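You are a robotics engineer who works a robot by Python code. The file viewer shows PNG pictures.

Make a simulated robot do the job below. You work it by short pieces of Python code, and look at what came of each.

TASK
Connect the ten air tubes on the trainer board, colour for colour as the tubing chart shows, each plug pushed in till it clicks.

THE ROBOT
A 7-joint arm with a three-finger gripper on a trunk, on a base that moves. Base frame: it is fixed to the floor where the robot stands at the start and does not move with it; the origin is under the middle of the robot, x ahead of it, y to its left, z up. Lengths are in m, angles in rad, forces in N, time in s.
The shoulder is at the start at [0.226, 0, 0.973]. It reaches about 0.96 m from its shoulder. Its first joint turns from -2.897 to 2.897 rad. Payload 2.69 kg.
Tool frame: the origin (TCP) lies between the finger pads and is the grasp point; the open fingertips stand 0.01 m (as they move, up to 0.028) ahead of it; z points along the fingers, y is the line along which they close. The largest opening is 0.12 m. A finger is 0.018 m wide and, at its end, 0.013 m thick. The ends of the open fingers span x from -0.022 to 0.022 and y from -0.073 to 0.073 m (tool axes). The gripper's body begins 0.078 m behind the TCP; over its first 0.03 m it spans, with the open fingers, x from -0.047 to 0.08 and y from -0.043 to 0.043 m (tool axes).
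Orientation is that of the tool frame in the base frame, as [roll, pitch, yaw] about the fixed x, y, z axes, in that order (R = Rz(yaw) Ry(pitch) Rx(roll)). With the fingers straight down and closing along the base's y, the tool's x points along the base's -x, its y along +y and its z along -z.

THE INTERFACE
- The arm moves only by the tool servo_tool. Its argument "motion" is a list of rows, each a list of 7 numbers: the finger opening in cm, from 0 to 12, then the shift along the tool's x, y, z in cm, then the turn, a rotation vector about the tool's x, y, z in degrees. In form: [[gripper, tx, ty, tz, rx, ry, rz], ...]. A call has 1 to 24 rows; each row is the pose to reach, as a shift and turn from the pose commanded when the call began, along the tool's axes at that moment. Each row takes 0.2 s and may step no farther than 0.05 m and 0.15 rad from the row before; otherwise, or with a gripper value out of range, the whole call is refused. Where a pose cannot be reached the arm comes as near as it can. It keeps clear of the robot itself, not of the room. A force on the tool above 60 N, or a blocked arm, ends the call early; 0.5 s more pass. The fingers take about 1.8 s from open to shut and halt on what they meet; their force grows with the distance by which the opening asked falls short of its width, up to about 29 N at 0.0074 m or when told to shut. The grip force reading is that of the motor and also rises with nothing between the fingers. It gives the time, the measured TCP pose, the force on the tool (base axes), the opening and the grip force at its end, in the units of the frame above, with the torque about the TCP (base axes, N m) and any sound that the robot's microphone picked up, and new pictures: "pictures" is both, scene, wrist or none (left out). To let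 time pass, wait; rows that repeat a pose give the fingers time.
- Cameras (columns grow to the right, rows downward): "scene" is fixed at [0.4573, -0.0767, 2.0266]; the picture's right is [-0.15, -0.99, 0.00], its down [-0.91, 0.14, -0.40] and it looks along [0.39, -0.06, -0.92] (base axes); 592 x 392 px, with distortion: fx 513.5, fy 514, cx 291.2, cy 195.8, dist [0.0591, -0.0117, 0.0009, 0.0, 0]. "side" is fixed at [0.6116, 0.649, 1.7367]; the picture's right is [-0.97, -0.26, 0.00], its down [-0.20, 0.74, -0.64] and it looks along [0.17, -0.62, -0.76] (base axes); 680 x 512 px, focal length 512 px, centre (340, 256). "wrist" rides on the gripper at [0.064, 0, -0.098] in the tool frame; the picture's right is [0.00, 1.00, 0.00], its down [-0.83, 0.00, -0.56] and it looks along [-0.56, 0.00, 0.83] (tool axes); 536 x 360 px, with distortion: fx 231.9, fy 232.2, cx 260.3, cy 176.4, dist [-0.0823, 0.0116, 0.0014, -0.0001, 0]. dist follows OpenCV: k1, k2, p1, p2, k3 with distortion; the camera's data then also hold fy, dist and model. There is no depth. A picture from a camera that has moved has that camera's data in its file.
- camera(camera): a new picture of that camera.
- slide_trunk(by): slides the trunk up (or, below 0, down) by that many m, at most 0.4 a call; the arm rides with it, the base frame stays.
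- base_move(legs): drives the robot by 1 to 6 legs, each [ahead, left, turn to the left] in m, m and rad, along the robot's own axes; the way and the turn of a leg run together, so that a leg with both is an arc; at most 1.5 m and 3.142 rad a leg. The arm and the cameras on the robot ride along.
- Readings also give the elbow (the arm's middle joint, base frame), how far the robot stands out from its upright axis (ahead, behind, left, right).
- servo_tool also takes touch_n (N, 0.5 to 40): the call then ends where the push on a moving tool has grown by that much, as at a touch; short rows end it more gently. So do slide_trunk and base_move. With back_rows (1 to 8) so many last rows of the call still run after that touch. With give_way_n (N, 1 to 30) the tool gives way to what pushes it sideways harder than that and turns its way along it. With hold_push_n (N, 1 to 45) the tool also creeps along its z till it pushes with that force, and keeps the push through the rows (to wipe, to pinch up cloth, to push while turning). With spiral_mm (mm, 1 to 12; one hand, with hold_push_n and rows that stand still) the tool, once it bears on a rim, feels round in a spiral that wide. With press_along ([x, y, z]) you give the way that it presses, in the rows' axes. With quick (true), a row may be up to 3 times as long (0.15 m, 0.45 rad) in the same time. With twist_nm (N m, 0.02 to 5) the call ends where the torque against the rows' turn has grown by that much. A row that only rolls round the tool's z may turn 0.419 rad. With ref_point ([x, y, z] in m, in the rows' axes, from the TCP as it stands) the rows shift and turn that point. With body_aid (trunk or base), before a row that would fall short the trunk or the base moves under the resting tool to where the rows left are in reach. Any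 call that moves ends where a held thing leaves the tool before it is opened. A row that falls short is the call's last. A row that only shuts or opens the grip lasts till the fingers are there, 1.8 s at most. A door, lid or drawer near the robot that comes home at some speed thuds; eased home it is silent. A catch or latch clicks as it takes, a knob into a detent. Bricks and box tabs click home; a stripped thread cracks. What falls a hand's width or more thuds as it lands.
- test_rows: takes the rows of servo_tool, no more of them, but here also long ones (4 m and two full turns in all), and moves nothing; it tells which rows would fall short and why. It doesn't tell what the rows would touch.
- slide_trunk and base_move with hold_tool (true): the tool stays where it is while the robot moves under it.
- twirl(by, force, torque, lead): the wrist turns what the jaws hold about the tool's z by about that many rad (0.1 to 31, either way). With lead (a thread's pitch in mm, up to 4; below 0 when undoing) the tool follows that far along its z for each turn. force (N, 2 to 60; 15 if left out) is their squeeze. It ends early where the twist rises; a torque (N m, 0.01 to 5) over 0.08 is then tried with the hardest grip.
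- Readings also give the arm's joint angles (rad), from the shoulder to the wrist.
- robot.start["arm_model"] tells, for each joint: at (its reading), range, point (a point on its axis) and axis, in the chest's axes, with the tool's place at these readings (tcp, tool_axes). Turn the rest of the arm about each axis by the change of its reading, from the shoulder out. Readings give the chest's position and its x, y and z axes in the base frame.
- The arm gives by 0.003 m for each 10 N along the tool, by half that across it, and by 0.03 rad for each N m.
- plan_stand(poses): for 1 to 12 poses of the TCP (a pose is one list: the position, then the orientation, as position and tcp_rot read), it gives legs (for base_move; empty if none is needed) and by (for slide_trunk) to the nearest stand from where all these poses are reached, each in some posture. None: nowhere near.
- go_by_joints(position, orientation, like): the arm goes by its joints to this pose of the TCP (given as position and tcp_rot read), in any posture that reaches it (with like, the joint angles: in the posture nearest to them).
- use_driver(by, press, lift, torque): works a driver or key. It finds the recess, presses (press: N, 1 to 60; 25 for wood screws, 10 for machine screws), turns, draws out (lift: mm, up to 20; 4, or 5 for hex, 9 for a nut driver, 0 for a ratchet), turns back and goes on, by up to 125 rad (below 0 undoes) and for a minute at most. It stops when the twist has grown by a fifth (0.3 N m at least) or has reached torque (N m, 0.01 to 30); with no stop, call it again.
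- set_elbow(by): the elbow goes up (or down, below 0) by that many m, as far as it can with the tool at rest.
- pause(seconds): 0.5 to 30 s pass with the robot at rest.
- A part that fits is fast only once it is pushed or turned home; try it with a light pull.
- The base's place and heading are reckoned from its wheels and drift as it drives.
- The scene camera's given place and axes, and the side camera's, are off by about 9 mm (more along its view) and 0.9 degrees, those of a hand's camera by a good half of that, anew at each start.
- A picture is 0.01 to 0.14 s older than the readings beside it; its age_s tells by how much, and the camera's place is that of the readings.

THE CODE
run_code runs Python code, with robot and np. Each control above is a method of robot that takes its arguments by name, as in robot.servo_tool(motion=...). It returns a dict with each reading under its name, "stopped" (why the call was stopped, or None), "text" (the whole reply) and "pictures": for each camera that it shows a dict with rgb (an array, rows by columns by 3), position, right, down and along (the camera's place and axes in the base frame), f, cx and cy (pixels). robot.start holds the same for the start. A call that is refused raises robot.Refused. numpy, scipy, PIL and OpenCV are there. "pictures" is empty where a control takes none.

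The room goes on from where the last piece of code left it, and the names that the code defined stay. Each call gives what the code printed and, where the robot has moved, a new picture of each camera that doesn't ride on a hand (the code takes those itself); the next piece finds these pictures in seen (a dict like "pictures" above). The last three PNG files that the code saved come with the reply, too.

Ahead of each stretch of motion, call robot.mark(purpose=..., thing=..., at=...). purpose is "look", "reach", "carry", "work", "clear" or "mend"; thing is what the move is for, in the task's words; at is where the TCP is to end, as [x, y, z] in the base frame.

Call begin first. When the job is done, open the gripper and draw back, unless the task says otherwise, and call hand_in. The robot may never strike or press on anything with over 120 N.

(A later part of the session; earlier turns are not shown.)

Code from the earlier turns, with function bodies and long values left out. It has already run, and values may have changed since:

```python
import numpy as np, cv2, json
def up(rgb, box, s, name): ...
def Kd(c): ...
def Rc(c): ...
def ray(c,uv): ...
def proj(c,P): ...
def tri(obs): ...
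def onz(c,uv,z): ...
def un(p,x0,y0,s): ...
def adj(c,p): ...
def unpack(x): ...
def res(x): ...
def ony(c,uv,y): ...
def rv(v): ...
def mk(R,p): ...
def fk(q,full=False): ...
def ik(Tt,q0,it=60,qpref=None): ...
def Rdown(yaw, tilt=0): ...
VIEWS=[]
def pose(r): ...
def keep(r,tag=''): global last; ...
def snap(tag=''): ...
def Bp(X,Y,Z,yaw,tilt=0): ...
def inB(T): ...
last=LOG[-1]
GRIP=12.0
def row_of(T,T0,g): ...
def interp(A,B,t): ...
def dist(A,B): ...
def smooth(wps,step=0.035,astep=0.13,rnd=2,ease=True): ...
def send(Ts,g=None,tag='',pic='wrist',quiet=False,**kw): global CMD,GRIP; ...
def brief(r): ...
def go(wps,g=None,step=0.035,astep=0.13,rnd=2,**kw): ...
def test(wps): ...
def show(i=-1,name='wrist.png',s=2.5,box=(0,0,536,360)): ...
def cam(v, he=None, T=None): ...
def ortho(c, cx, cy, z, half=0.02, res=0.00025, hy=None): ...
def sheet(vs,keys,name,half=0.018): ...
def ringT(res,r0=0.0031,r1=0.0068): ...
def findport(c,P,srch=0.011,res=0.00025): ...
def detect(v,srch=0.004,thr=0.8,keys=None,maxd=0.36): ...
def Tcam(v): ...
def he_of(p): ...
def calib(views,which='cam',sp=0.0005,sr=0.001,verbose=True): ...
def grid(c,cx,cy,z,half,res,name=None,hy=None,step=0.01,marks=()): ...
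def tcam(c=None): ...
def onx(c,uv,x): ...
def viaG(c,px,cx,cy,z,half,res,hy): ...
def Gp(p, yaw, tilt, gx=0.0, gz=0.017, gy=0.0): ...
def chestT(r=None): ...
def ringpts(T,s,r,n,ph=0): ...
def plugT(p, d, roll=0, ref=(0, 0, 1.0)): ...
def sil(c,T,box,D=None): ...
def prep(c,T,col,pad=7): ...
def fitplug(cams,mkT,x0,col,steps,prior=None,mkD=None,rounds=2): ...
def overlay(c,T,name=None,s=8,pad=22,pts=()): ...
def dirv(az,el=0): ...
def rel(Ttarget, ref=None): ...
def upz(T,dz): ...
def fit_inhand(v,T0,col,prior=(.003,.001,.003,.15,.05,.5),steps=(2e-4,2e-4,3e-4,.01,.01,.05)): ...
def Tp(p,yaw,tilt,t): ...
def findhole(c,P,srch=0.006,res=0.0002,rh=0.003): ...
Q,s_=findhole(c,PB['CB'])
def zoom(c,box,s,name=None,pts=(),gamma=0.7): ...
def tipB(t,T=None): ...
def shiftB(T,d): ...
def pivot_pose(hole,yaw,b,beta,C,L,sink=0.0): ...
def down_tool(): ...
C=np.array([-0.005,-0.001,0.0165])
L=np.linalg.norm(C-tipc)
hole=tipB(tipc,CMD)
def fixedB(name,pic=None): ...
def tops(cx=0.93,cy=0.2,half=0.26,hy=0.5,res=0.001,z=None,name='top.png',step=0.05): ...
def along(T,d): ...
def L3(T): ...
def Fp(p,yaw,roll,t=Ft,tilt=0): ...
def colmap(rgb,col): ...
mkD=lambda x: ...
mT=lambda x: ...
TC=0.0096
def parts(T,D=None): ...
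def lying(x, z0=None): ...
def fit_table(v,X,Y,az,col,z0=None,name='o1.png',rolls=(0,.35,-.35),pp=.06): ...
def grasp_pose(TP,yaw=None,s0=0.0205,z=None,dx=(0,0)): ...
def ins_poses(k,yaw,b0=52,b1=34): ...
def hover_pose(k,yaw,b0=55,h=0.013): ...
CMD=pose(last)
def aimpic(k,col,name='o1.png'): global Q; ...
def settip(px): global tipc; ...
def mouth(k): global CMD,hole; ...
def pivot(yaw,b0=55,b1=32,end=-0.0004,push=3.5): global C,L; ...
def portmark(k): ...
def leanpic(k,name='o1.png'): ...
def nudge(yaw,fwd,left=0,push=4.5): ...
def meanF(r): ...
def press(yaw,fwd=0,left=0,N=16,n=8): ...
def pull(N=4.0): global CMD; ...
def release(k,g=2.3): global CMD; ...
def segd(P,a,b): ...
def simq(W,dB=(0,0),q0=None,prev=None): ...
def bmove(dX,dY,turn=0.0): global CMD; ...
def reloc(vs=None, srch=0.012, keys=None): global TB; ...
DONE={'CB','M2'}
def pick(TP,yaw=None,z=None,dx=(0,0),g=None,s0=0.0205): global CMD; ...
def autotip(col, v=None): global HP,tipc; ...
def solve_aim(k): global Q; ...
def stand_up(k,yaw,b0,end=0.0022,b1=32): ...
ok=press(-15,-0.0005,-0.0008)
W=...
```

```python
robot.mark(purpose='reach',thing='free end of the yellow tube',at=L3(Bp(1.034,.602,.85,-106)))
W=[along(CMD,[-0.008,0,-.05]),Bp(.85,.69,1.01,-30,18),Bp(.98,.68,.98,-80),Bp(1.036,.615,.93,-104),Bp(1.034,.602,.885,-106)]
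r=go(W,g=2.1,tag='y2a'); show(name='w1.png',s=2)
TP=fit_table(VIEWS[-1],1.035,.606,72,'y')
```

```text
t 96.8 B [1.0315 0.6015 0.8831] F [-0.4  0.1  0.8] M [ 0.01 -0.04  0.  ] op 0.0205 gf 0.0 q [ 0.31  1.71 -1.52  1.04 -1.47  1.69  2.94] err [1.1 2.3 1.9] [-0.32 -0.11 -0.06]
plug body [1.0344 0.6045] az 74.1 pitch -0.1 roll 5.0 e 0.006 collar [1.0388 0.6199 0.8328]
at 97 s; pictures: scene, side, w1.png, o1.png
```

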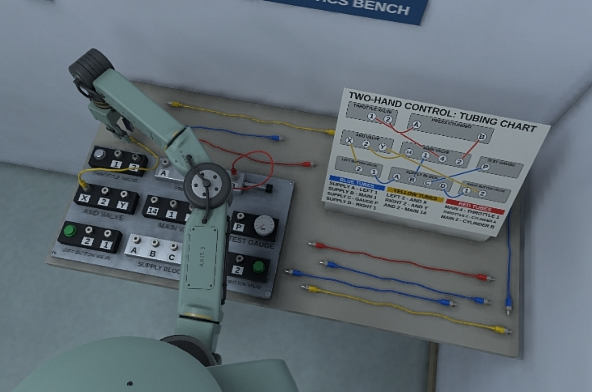

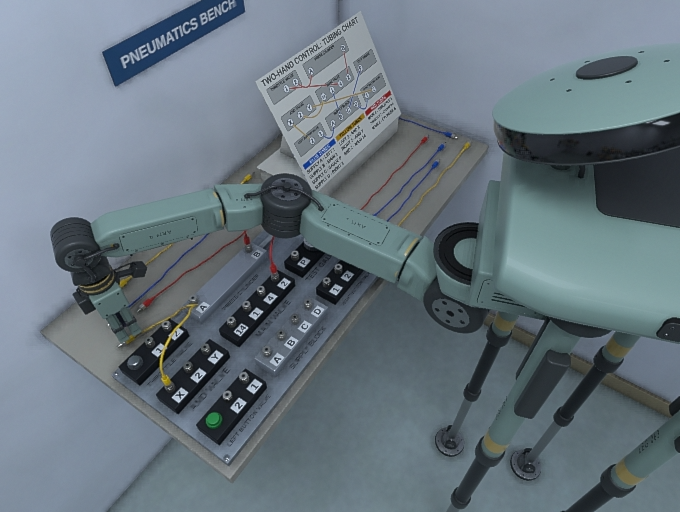

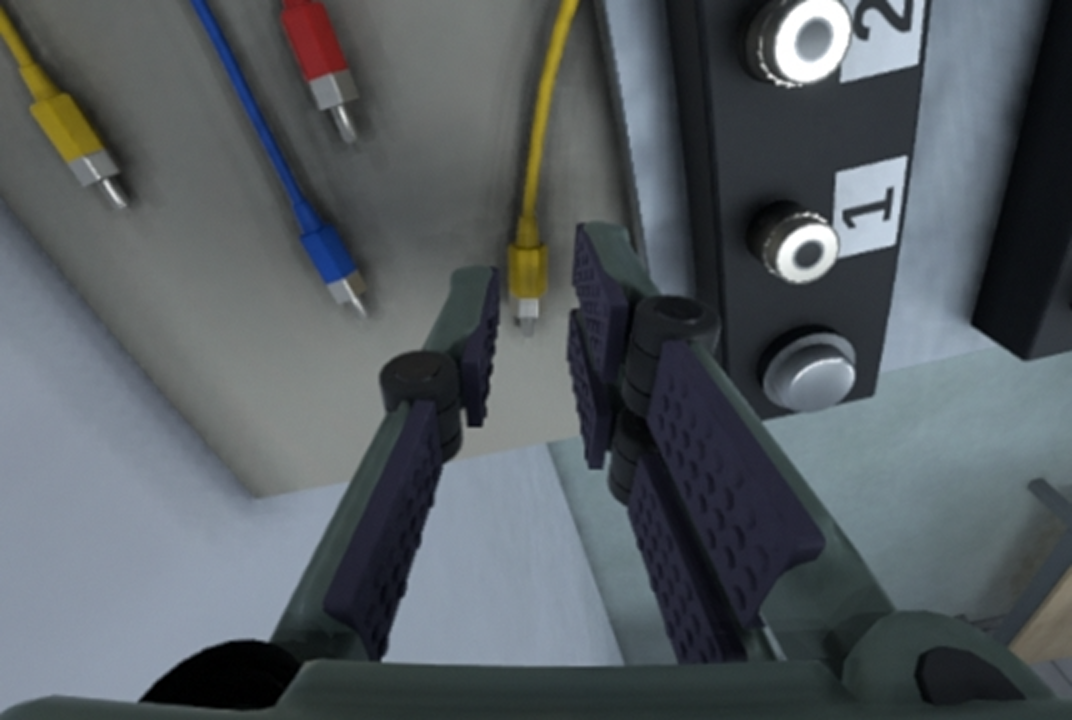

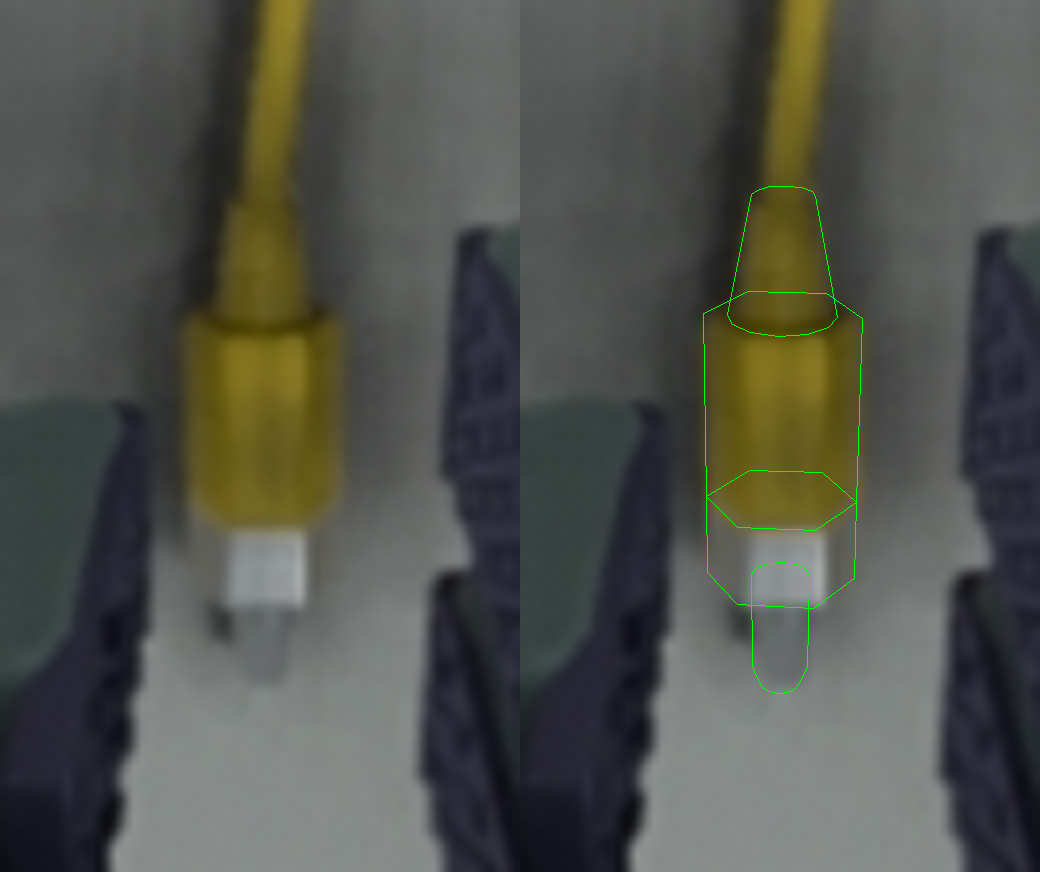

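```python
okp=pick(TP)
tipc=np.array([-0.030,-0.0008,0.0165])
for yw in (25,35):
    Th=hover_pose('L2',yw,50)
    W=[shiftB(CMD,[0,.005,.08]),Bp(.96,.72,1.01,-60,5),Bp(.80,.76,1.02,5,25),Bp(.76,.65,.99,yw,45),upz(Th,.02),Th]
    simq(W+ins_poses('L2',yw,50,32)[1:]); test(W+ins_poses('L2',yw,50,32)[1:])
```

```text
down: stopped True dz mm -0.3 F [0.6 0.4 0.7]
t 100.5 B [1.0363 0.5991 0.8479] F [ 0.3  0.5 -0.2] M [-0.04 -0.04  0.01] op 0.014 gf 17.6 q [ 0.32  1.67 -1.55  1.08 -1.5   1.63  2.94] err [ 0.1 -0.1  0.1] [ 0.41 -0.23 -0.06]
   >> None | ['mean force: [-0.06, 0.01, -0.04]']
[ 0.26  1.91 -1.77  0.96 -1.18  1.61  2.86] 0.0 elbow [0.82 0.32 1.14] wrist [1.04 0.6  1.16] chart gap 0.225
[-0.16  1.95 -1.72  0.59 -1.31  1.85  2.12] 0.0 elbow [0.76 0.44 1.15] wrist [0.95 0.74 1.24] chart gap 0.288
[-0.02  1.98 -1.47  1.46 -1.6   1.79  1.71] 0.0 elbow [0.78 0.4  1.17] wrist [0.7  0.75 1.23] chart gap 0.363
[ 0.36  1.93 -1.33  2.25 -1.9   1.72  1.79] 0.0 elbow [0.82 0.28 1.16] wrist [0.61 0.58 1.16] chart gap 0.251
[ 0.49  1.9  -1.41  2.47 -2.06  1.7   1.9 ] 0.0 elbow [0.82 0.24 1.15] wrist [0.6  0.52 1.1 ] chart gap 0.216
[ 0.47  1.89 -1.47  2.48 -2.11  1.69  1.93] 0.0 elbow [0.82 0.24 1.14] wrist [0.6  0.52 1.08] chart gap 0.214
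[ 0.47  1.88 -1.51  2.49 -2.15  1.69  1.95] 0.0 elbow [0.83 0.25 1.13] wrist [0.6  0.52 1.07] chart gap 0.212
[ 0.51  1.85 -1.36  2.34 -1.77  1.63  1.76] 0.0 elbow [0.83 0.23 1.13] wrist [0.64 0.54 1.12] chart gap 0.201
[ 0.51  1.85 -1.39  2.35 -1.8   1.62  1.77] 0.0 elbow [0.83 0.23 1.13] wrist [0.64 0.54 1.11] chart gap 0.199
every row is in reach
[ 0.26  1.91 -1.77  0.96 -1.18  1.61  2.86] 0.0 elbow [0.82 0.32 1.14] wrist [1.04 0.6  1.16] chart gap 0.225
[-0.16  1.95 -1.72  0.59 -1.31  1.85  2.12] 0.0 elbow [0.76 0.44 1.15] wrist [0.95 0.74 1.24] chart gap 0.288
[-0.02  1.98 -1.47  1.46 -1.6   1.79  1.71] 0.0 elbow [0.78 0.4  1.17] wrist [0.7  0.75 1.23] chart gap 0.363
[ 0.44  1.87 -1.28  2.3  -1.94  1.63  1.61] 0.0 elbow [0.82 0.25 1.14] wrist [0.62 0.55 1.16] chart gap 0.22
[ 0.59  1.82 -1.36  2.51 -2.12  1.59  1.7 ] 0.0 elbow [0.83 0.2  1.12] wrist [0.62 0.5  1.1 ] chart gap 0.182
[ 0.58  1.81 -1.43  2.53 -2.18  1.58  1.73] 0.0 elbow [0.83 0.2  1.11] wrist [0.62 0.5  1.08] chart gap 0.178
[ 0.58  1.8  -1.47  2.54 -2.22  1.57  1.75] 0.0 elbow [0.83 0.21 1.11] wrist [0.62 0.5  1.07] chart gap 0.177
[ 0.58  1.8  -1.33  2.37 -1.79  1.56  1.56] 0.0 elbow [0.83 0.2  1.11] wrist [0.65 0.52 1.12] chart gap 0.176
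[ 0.57  1.8  -1.36  2.38 -1.82  1.55  1.57] 0.0 elbow [0.83 0.21 1.11] wrist [0.65 0.52 1.11] chart gap 0.177
every row is in reach
at 100 s; pictures: scene, side
```

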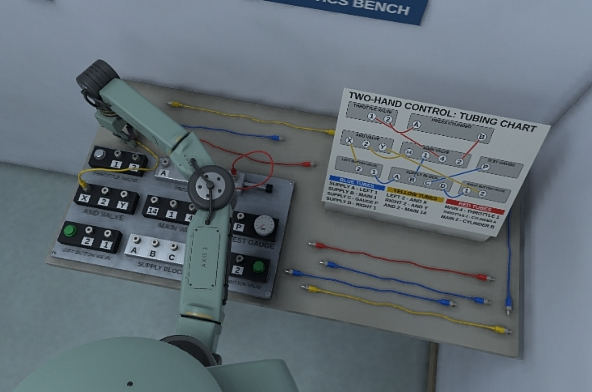

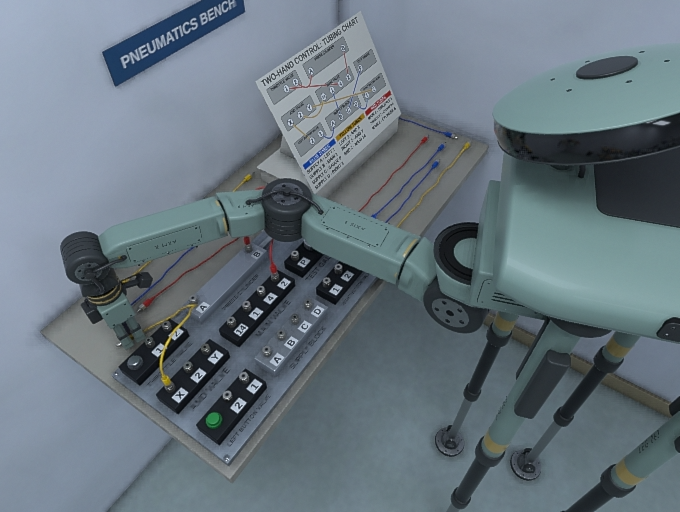

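```python
CMD=pose(last)
Th=hover_pose('L2',30,50)
robot.mark(purpose='carry',thing='yellow tube to left button valve 2',at=L3(Th))
W=[shiftB(CMD,[0,.005,.08]),Bp(.94,.73,1.0,-60,5),Bp(.76,.83,1.0,10,25),Bp(.745,.67,.985,30,45),upz(Th,.02),Th]
r=go(W,step=0.036,astep=0.13,tag='hover'); show(name='w1.png',s=2)
autotip('y'); aimpic('L2','y')
```

```text
t 107.0 B [0.7633 0.5999 0.9296] F [-0.3 -0.  -0.6] M [0.02 0.03 0.  ] op 0.014 gf 16.9 q [ 0.53  1.9  -1.45  2.5  -2.11  1.6   1.85] err [-0.4 -1.8 -1.2] [-0.06 -0.44 -0.12]
tipc [-29.7  -0.8  24.1] px [265.5 187.3] slant [ 0.9 18.5 38.4] e 0.053
others {'A2': [-5.4, -1.6], 'AY': [-5.3, -0.7], 'M14': [-5.4, 1.1]} 
hole [-3.6 -2.1] score 1.29
at 107 s; pictures: scene, side, w1.png, o1.png
```

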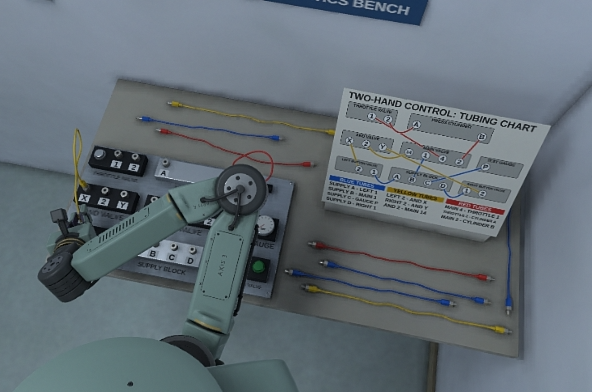

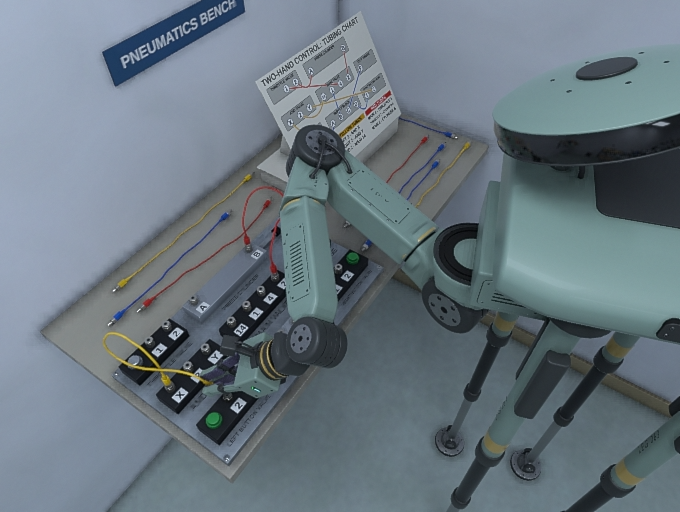

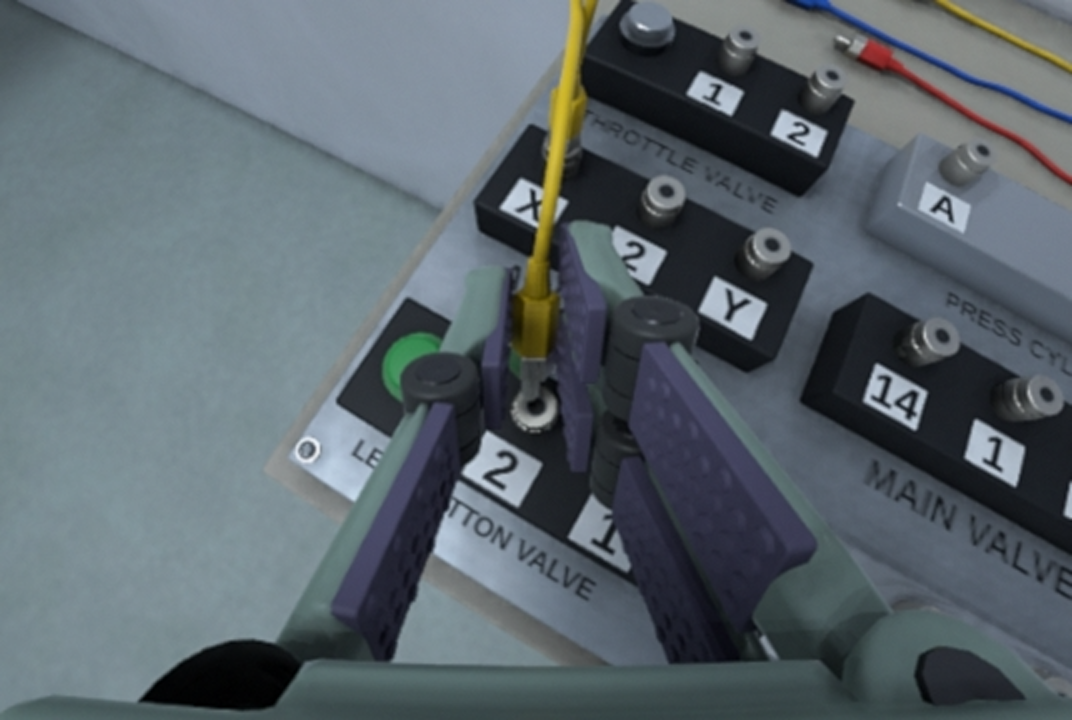

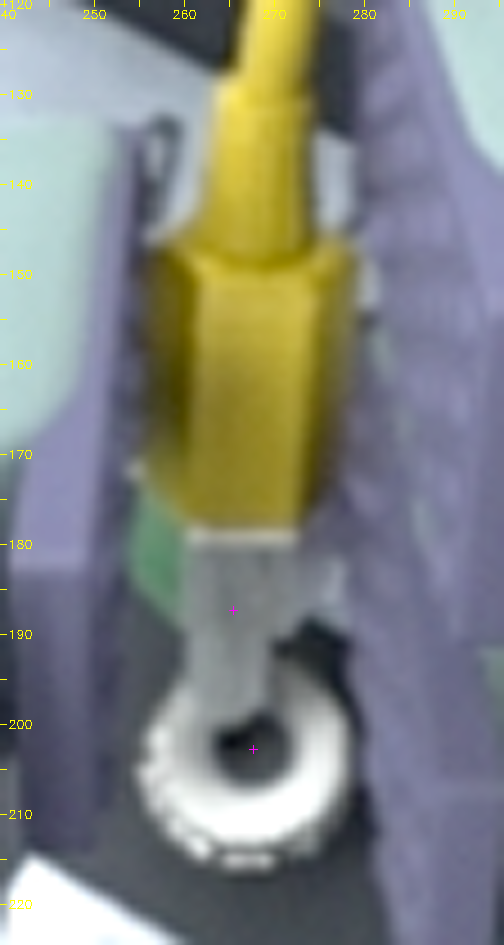

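```python
def autotip(col,v=None):
    global tipc,HP
    v=v or VIEWS[-1]; c=tcam(v['c'])
    mT=lambda x:plugT(np.array([x[0],x[1],0.016])+0.016*dirv(np.pi+x[2]),dirv(np.pi+x[2]),0,ref=(0,0,-1.))
    x,e=fitplug([c],mT,[-.0045,0,0],col,[2e-4,2e-4,.01],prior=[.01,.001,.05]); HP=mT(x); tipc=HP[:3,3]+TC*HP[:3,2]
    print('tipc',np.round(tipc*1000,1),'px',np.round(proj(c,[tipc])[0],1),'slant',np.round(np.degrees(x[2]),1),'e',round(e,3))
for v in VIEWS:
    if v['tag']=='hover': autotip('r' if v is [u for u in VIEWS if u['tag']=='hover'][0] or v is [u for u in VIEWS if u['tag']=='hover'][1] else 'y',v)
def pivot(yaw,b0=55,b1=32,end=0.0015,push=3.5):
    global C,L
    C=np.array([-0.005,-0.0010,0.0165]); L=abs(C[0]-tipc[0]); be=np.degrees(np.arccos(end/L)); Ts=[]
    for t in [.06,.17,.3,.44,.58,.72,.85,.95,1,1,1,1]:
        Ct=C.copy(); Ct[1]=tipc[1]+(C[1]-tipc[1])*t
        Ts.append(pivot_pose(hole,yaw,b0+(b1-b0)*t,b0+(be-b0)*t,Ct,L,sink=0.0025*t))
    r=send(Ts,hold_push_n=push,press_along=down_tool(),tag='pivot',quiet=True)
    a=np.radians(yaw); f=meanF(r); print('pivot: F fwd,left,up',np.round([f[0]*np.cos(a)+f[1]*np.sin(a),-f[0]*np.sin(a)+f[1]*np.cos(a),f[2]],1),'op',r['opening'],'gf',r['finger_force'],r['stopped'],[l for l in r['text'].split('\n') if 'heard' in l])
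    return r
def stand_up(k,yaw,b0,end=0.0015,b1=32):
    solve_aim(k); dz,F=mouth(k)
    Qm,s_=findhole(cam(VIEWS[-1]),tipB(tipc),0.003)
    if -0.0035<dz<0.0032:
        pivot(yaw,b0,b1,end); leanpic(k); return True
    zoom(VIEWS[-1]['c'],(240,120,296,225),9,'o1.png'); return False
settip((265.0,195.9))
stand_up('L2',30,50)
```

```text
tipc [-30.4  -0.9  16. ] px [265.5 195.9] slant 1.2 e 0.077
tipc [-29.9  -1.7  16. ] px [264.2 195.3] slant 3.2 e 0.044
tipc [-30.   -0.6  16. ] px [266.  195.5] slant 0.5 e 0.034
tipc [-30.4  -1.8  16. ] px [264. 196.] slant 3.0 e 0.061
tipc [-30.8  -1.2  16.5]
cam shift [3.  1.9 3.4] to go [ -0.3  -2.7 -16.3]
mouth: stopped True tip over port top mm 4.9 F [-1.3  0.2 -0.3] []
at 109 s; pictures: scene, side, o1.png
```

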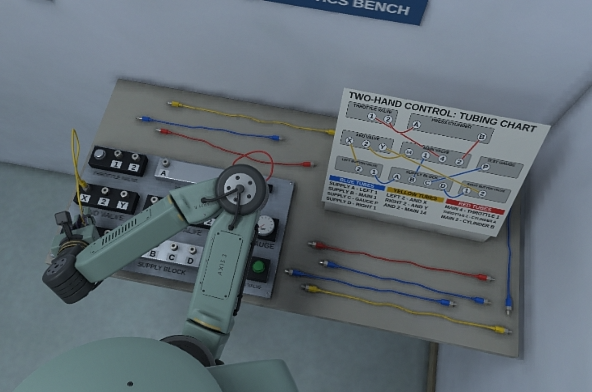

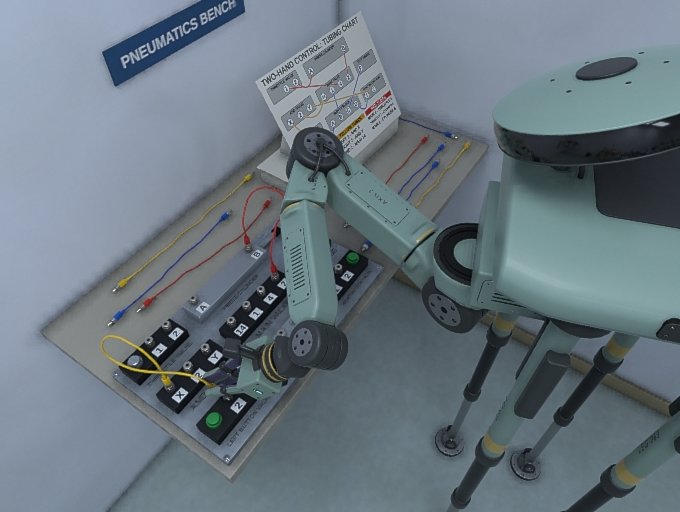

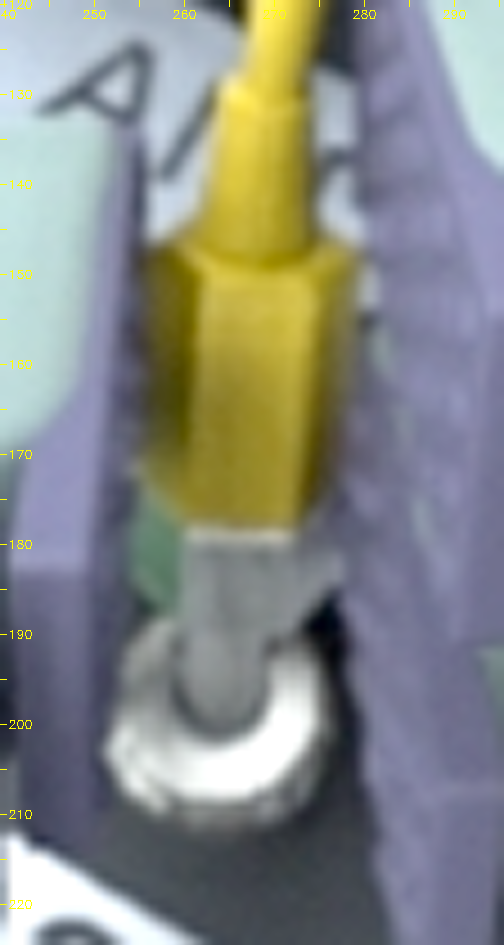

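```python
def pivot(yaw,b0=55,b1=32,end=0.0015,push=3.5):
    global C,L
    C=np.array([-0.005,-0.0010,0.0165]); L=abs(C[0]-tipc[0]); be=np.degrees(np.arccos(end/L)); Ts=[]
    for t in [0,.02,.08,.18,.31,.45,.59,.73,.86,.95,1,1,1]:
        Ct=C.copy(); Ct[1]=tipc[1]+(C[1]-tipc[1])*t
        Ts.append(pivot_pose(hole,yaw,b0+(b1-b0)*t,b0+(be-b0)*t,Ct,L,sink=0.0025*t))
    r=send(Ts,hold_push_n=push,press_along=down_tool(),tag='pivot',quiet=True)
    a=np.radians(yaw); f=meanF(r); print('pivot: F fwd,left,up',np.round([f[0]*np.cos(a)+f[1]*np.sin(a),-f[0]*np.sin(a)+f[1]*np.cos(a),f[2]],1),'op',r['opening'],'gf',r['finger_force'],r['stopped'],[l for l in r['text'].split('\n') if 'heard' in l])
    return r
def stand_up(k,yaw,b0,end=0.0015,b1=32):
    global Q
    solve_aim(k); Q=Q+[0,0,0.002]; dz,F=mouth(k)
    if -0.004<dz<0.0035:
        pivot(yaw,b0,b1,end); leanpic(k); return True
    zoom(VIEWS[-1]['c'],(240,120,296,225),9,'o1.png'); return False
pivot(30,50); leanpic('L2')
```

```text
pivot: F fwd,left,up [0.9 0.9 2.9] op 0.0121 gf 10.8 None []
ports ['A2', 'AY', 'M14', 'SA', 'SB', 'SC'] cam shift [1.1 1.9 2.4]
port px, upright top px [[264.6, 163.5], [265.6, 162.2]]
at 112 s; pictures: scene, side, o1.png
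```

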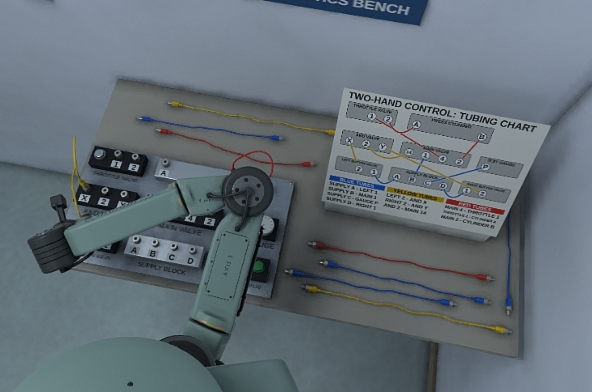

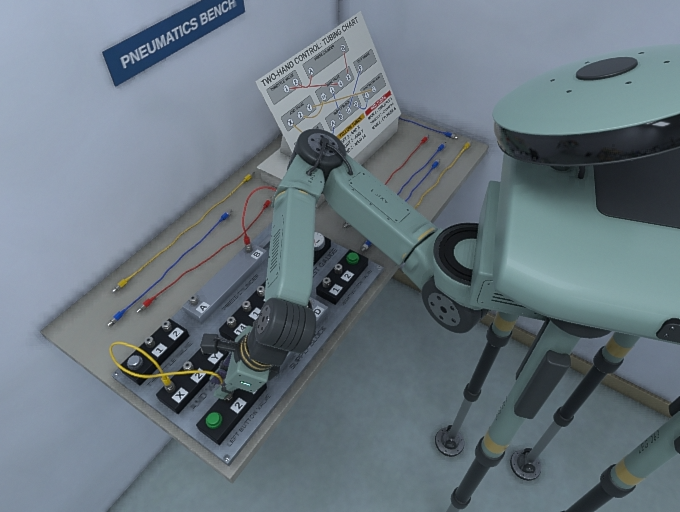

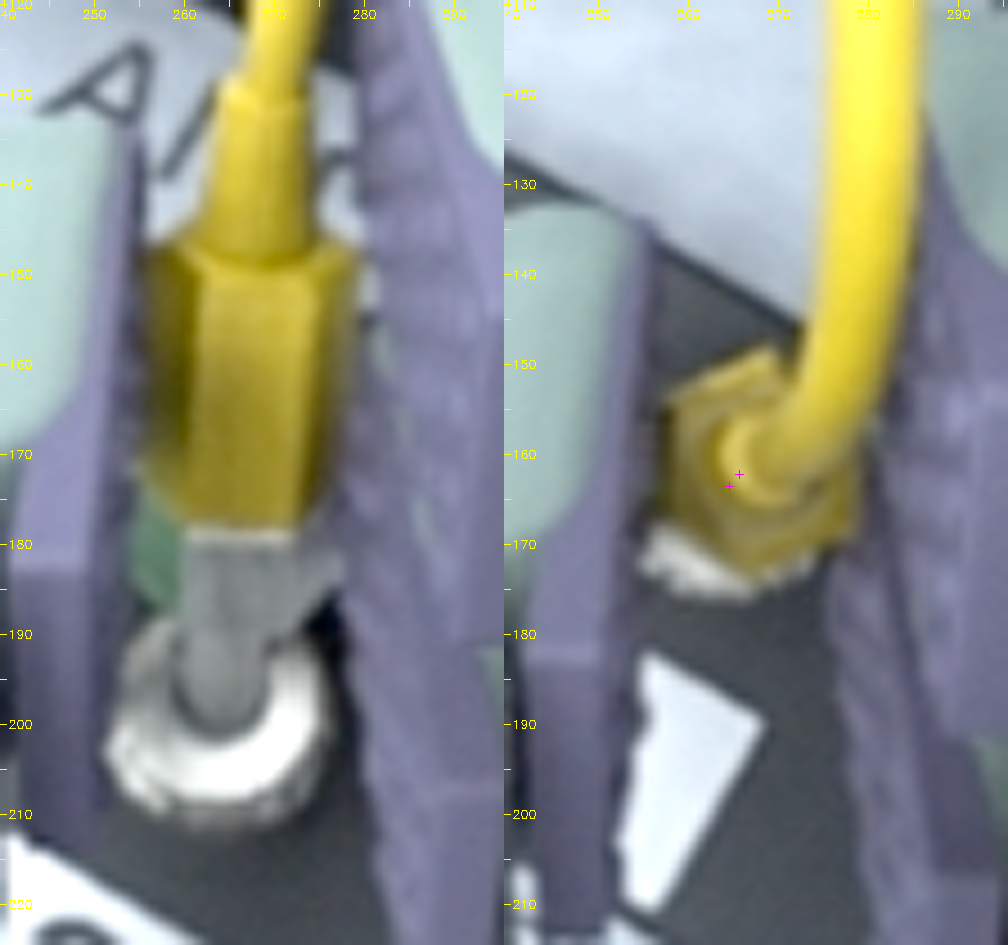

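```python
ok=press(30,0,0.0004)
if ok and pull():
    DONE.add('L2'); release('L2')
    T0=CMD
    r=go([shiftB(T0,[-.003,.002,.035]),shiftB(T0,[-.025,.05,.06]),shiftB(T0,[-.07,.06,.12])],step=0.028,tag='clear'); show(name='w1.png',s=2)
```

```text
t 115.1 B [0.7546 0.5915 0.9147] F [-0.9 -0.6 14.8] M [-0.01 -0.11 -0.03] op 0.0121 gf 28.7 q [ 0.55  1.84 -1.38  2.38 -1.8   1.57  1.68] err [ 0. -0.  0.] [-0. -0. -0.]
   >> None | ['mean force: [-0.01, -0.16, 15.39]', 'heard: snap']
sank mm 6.7 C over port 15.5
pull F [-0.2  0.6 -4.5] rise mm 0.1 []
t 118.7 B [0.6831 0.6521 1.0359] F [ 0.   0.  -0.3] M [0.04 0.01 0.01] op 0.0232 gf 0.0 q [ 0.29  2.05 -1.17  2.13 -1.51  1.72  1.72] err [-2.1  0.2 -2.5] [-0.  0.  0.]
at 119 s; pictures: scene, side, w1.png
```

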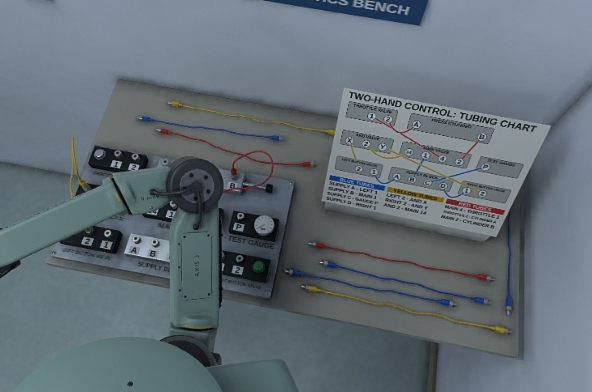

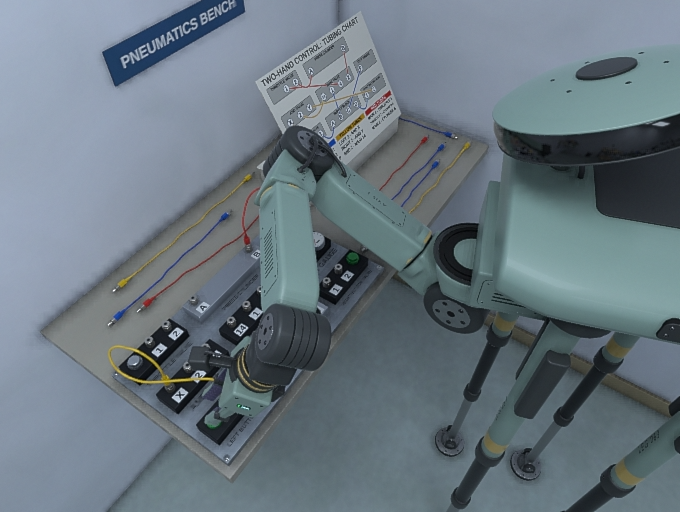

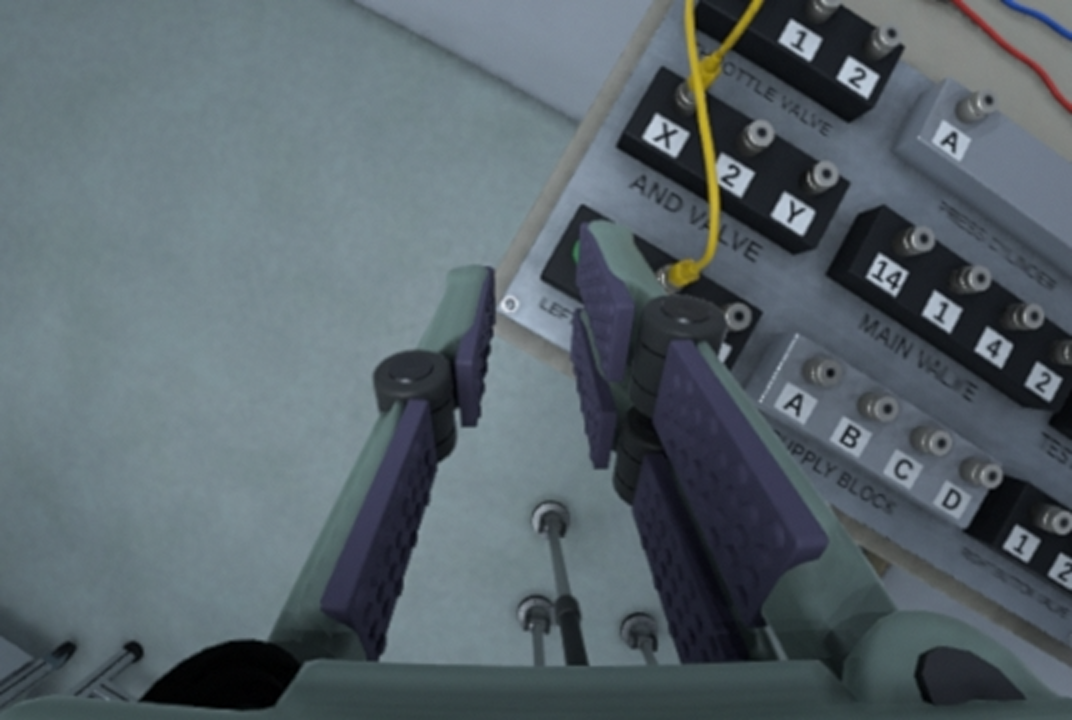

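```python
CMD=pose(last)
robot.mark(purpose='reach',thing='blue tube behind the board',at=L3(Bp(1.113,.233,.85,95)))
W=[Bp(.78,.52,1.06,45,20),Bp(.98,.42,1.05,80,5),Bp(1.10,.30,.96,95),Bp(1.114,.234,.885,95)]
simq(W); test(W)
r=go(W,g=2.1,step=0.038,tag='b1b'); show(name='w1.png',s=2)
TP=fit_table(VIEWS[-1],1.116,.229,-85,'b',rolls=(0,))
```

```text
[ 0.81  1.91 -0.97  2.12 -1.25  1.68  1.01] 0.0 elbow [0.79 0.13 1.16] wrist [0.72 0.46 1.28] chart gap 0.207
[ 0.86  1.96 -1.29  1.47 -1.16  1.78 -0.32] 0.0 elbow [0.78 0.12 1.17] wrist [0.98 0.4  1.28] chart gap 0.206
[ 0.86  1.88 -1.55  1.13 -1.29  1.72 -1.02] 0.0 elbow [0.8  0.11 1.13] wrist [1.1 0.3 1.2] chart gap 0.147
[ 0.96  1.79 -1.61  1.16 -1.36  1.62 -1.12] 0.0 elbow [0.79 0.08 1.1 ] wrist [1.11 0.23 1.12] chart gap 0.08
every row is in reach
t 123.0 B [1.1178 0.2334 0.8823] F [-0.5  0.  -0.7] M [-0.01 -0.   -0.01] op 0.0211 gf 0.0 q [ 0.95  1.7  -1.49  1.14 -1.48  1.7  -1.11] err [-0.9  3.7  2.7] [ 0.03 -0.06  0.18]
plug body [1.1188 0.2275] az -89.7 pitch -26.8 roll -20.5 e 0.053 collar [1.1189 0.2132 0.8405]
at 123 s; pictures: scene, side, w1.png, o1.png
```

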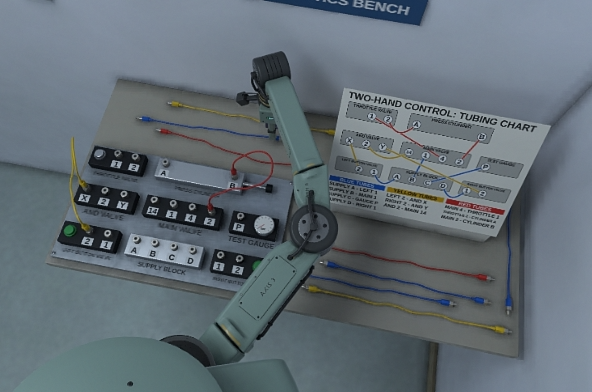

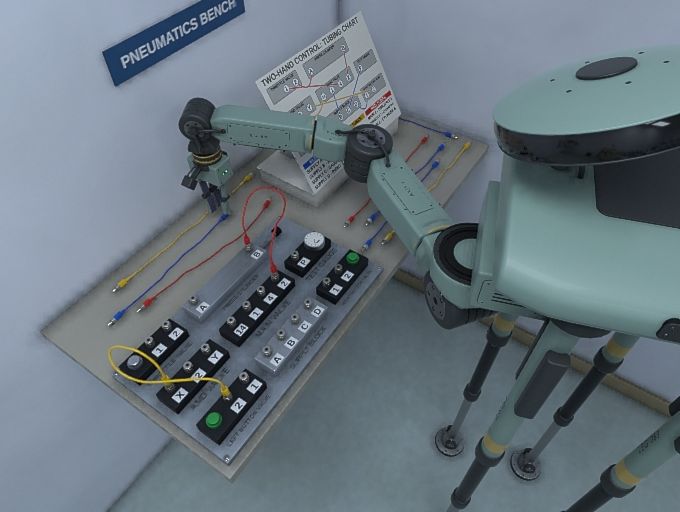

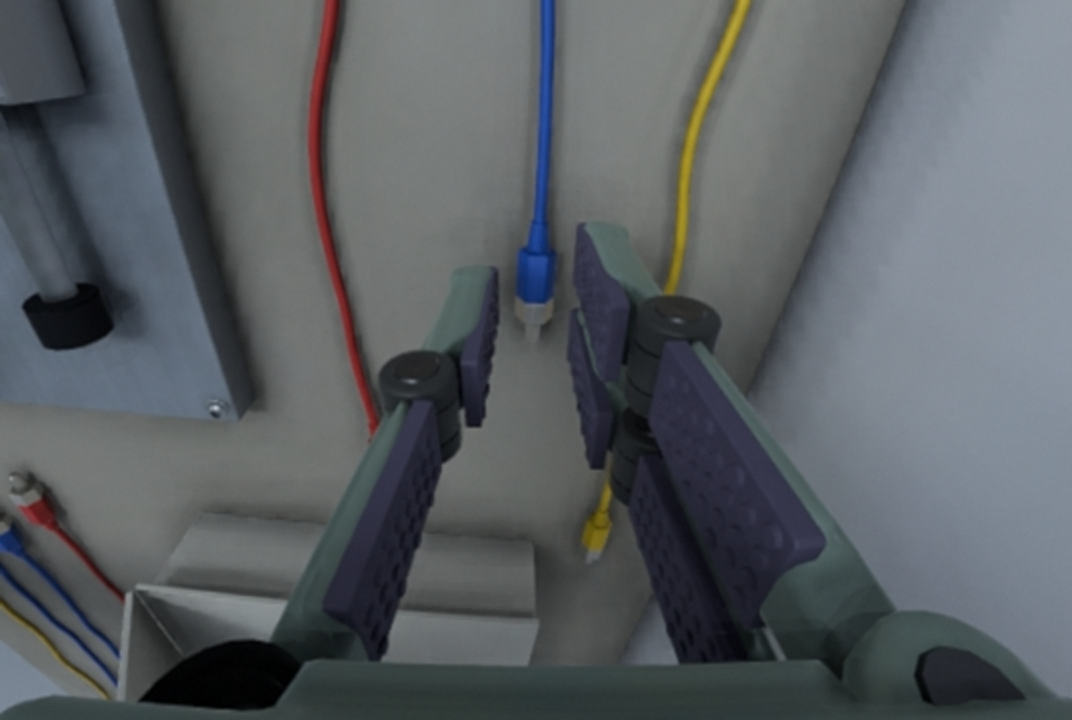

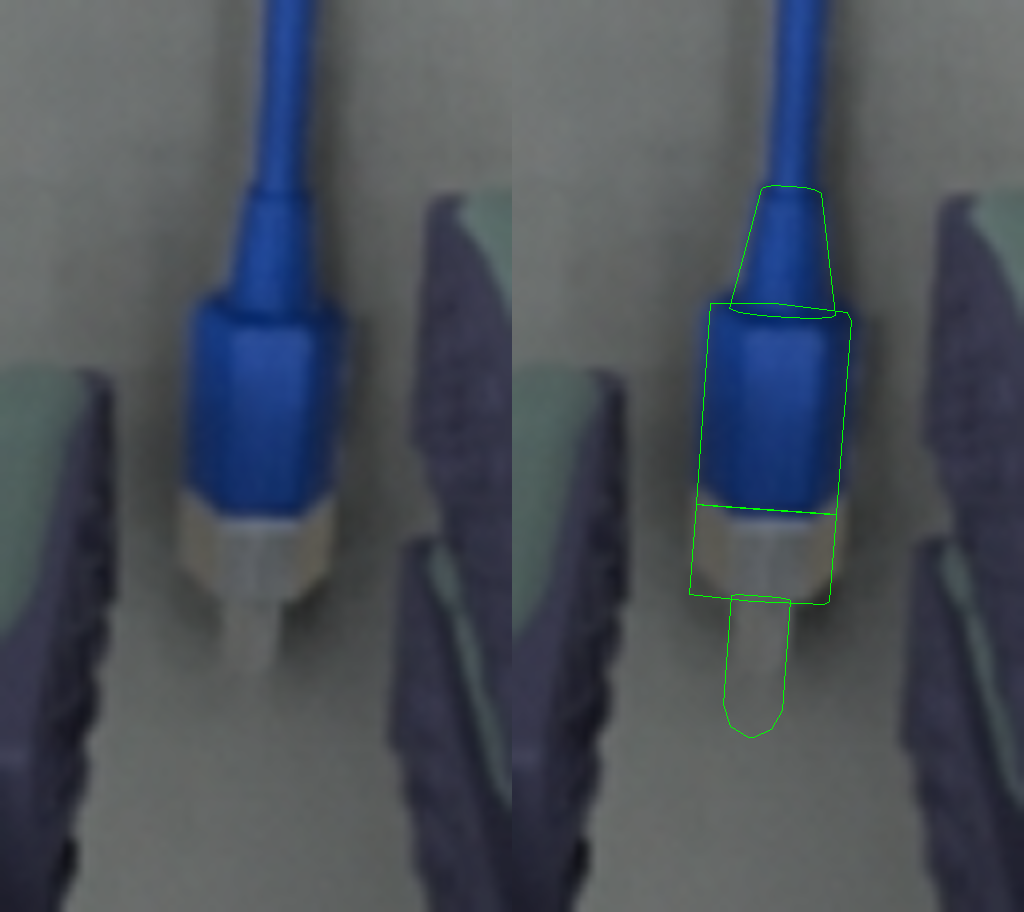

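```python
def colmap(rgb,col):
    f=cv2.GaussianBlur(rgb.astype('f4'),(0,0),0.4); R,G,B=f[...,0],f[...,1],f[...,2]; s=R+G+B+12
    if col=='r': m=(R-np.maximum(G,B))/s; return np.clip((m-0.02)/0.15,0,1)
    if col=='b': m=np.minimum((G-R)*2.2,B-G)/s; return np.clip((m-0.035)/0.11,0,1)
    if col=='y': m=(np.minimum(R,G*1.15)-B)/s; return np.clip((m-0.05)/0.17,0,1)
TP=fit_table(VIEWS[-1],1.119,.228,-88,'b',rolls=(0,),pp=.02)
```

```text
plug body [1.1188 0.2282] az -88.3 pitch 0.2 roll 0.3 e 0.008 collar [1.1193 0.2122 0.8325]
at 123 s; pictures: o1.png
```

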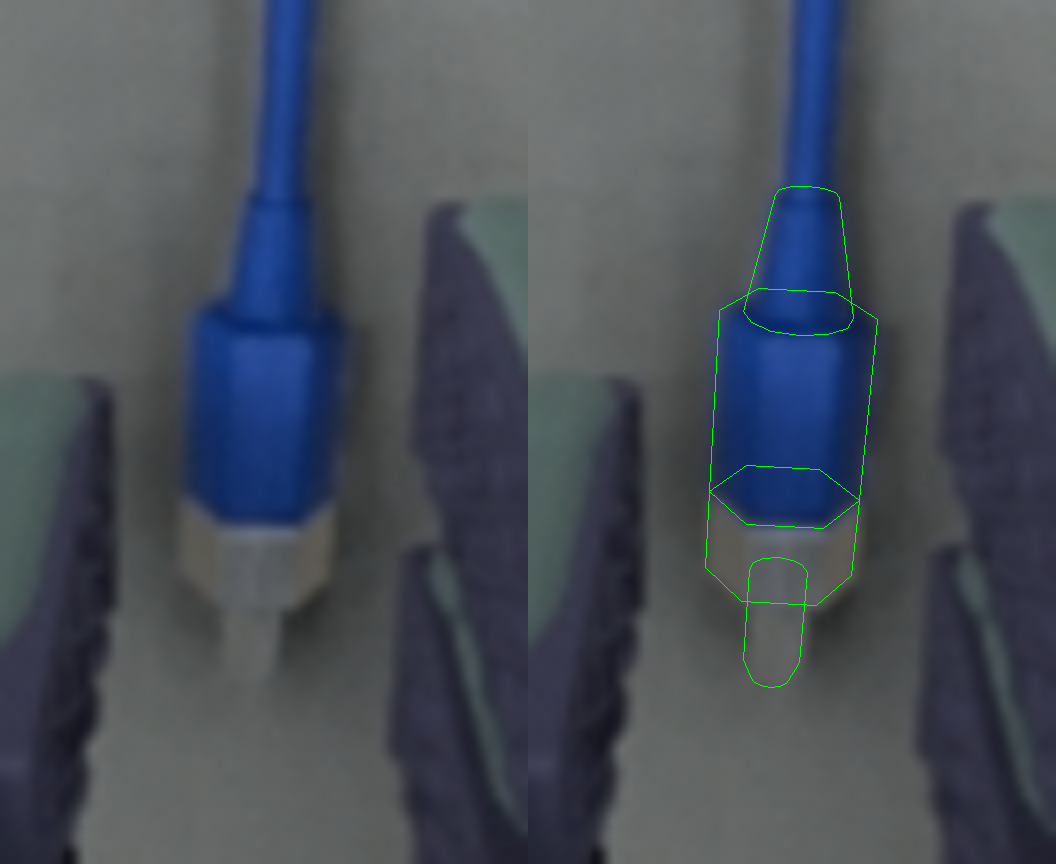

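```python
T30=np.array([-0.030,-0.0008,0.0165])
def carry(k,col,yaw,b0,W,thing,step=0.036):
    global tipc,CMD
    tipc=T30.copy(); CMD=pose(last); Th=hover_pose(k,yaw,b0)
    W=list(W)+[upz(Th,.018),Th]
    t=robot.test_rows(motion=[row_of(T,CMD,GRIP) for T in W+ins_poses(k,yaw,b0,32)[1:]])['text']
    if 'every row is in reach' not in t: print(t); simq(W); return False
    robot.mark(purpose='carry',thing=thing,at=L3(Th))
    go(W,step=step,astep=0.13,tag='hover'); show(name='w1.png',s=2); autotip(col); aimpic(k,col); return True
if pick(TP):
    carry('L1','b',0,50,[shiftB(CMD,[0,.015,.06]),Bp(1.08,.39,.965,70),Bp(.93,.49,.97,25,20),Bp(.81,.54,.96,2,44)],'blue tube to left button valve 1')
```

```text
down: stopped False dz mm 1.0 F [-0.4 -0.4  1.4]
t 126.5 B [1.119  0.2351 0.8488] F [0.3 0.7 0.3] M [0.02 0.02 0.  ] op 0.0136 gf 15.0 q [ 0.96  1.66 -1.52  1.16 -1.51  1.65 -1.06] err [ 1.7  4.1 -1.8] [-0.   -0.17 -0.19]
   >> None | ['mean force: [-0.42, -0.23, 1.8]']
t 130.8 B [0.7655 0.5497 0.9281] F [ 0.7  0.5 -0.7] M [-0.01  0.01  0.03] op 0.0136 gf 14.8 q [ 0.37  2.06 -1.55  2.43 -1.84  1.86  2.37] err [-1.   1.   0.4] [0.22 0.19 0.04]
tipc [-31.8  -1.1  16. ] px [265.1 197.6] slant 1.3 e 0.043
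others {'A2': [-2.2, -0.7], 'AY': [-2.2, -0.4], 'M14': [-2.2, 0.3], 'M1': [-2.3, 0.7], 'M4': [-2.4, 1.1], 'SB': [-2.0, 0.7], 'SC': [-1.9, 1.3]} 
hole [-3.8 -0.3] score 0.59
at 131 s; pictures: scene, side, w1.png, o1.png
```

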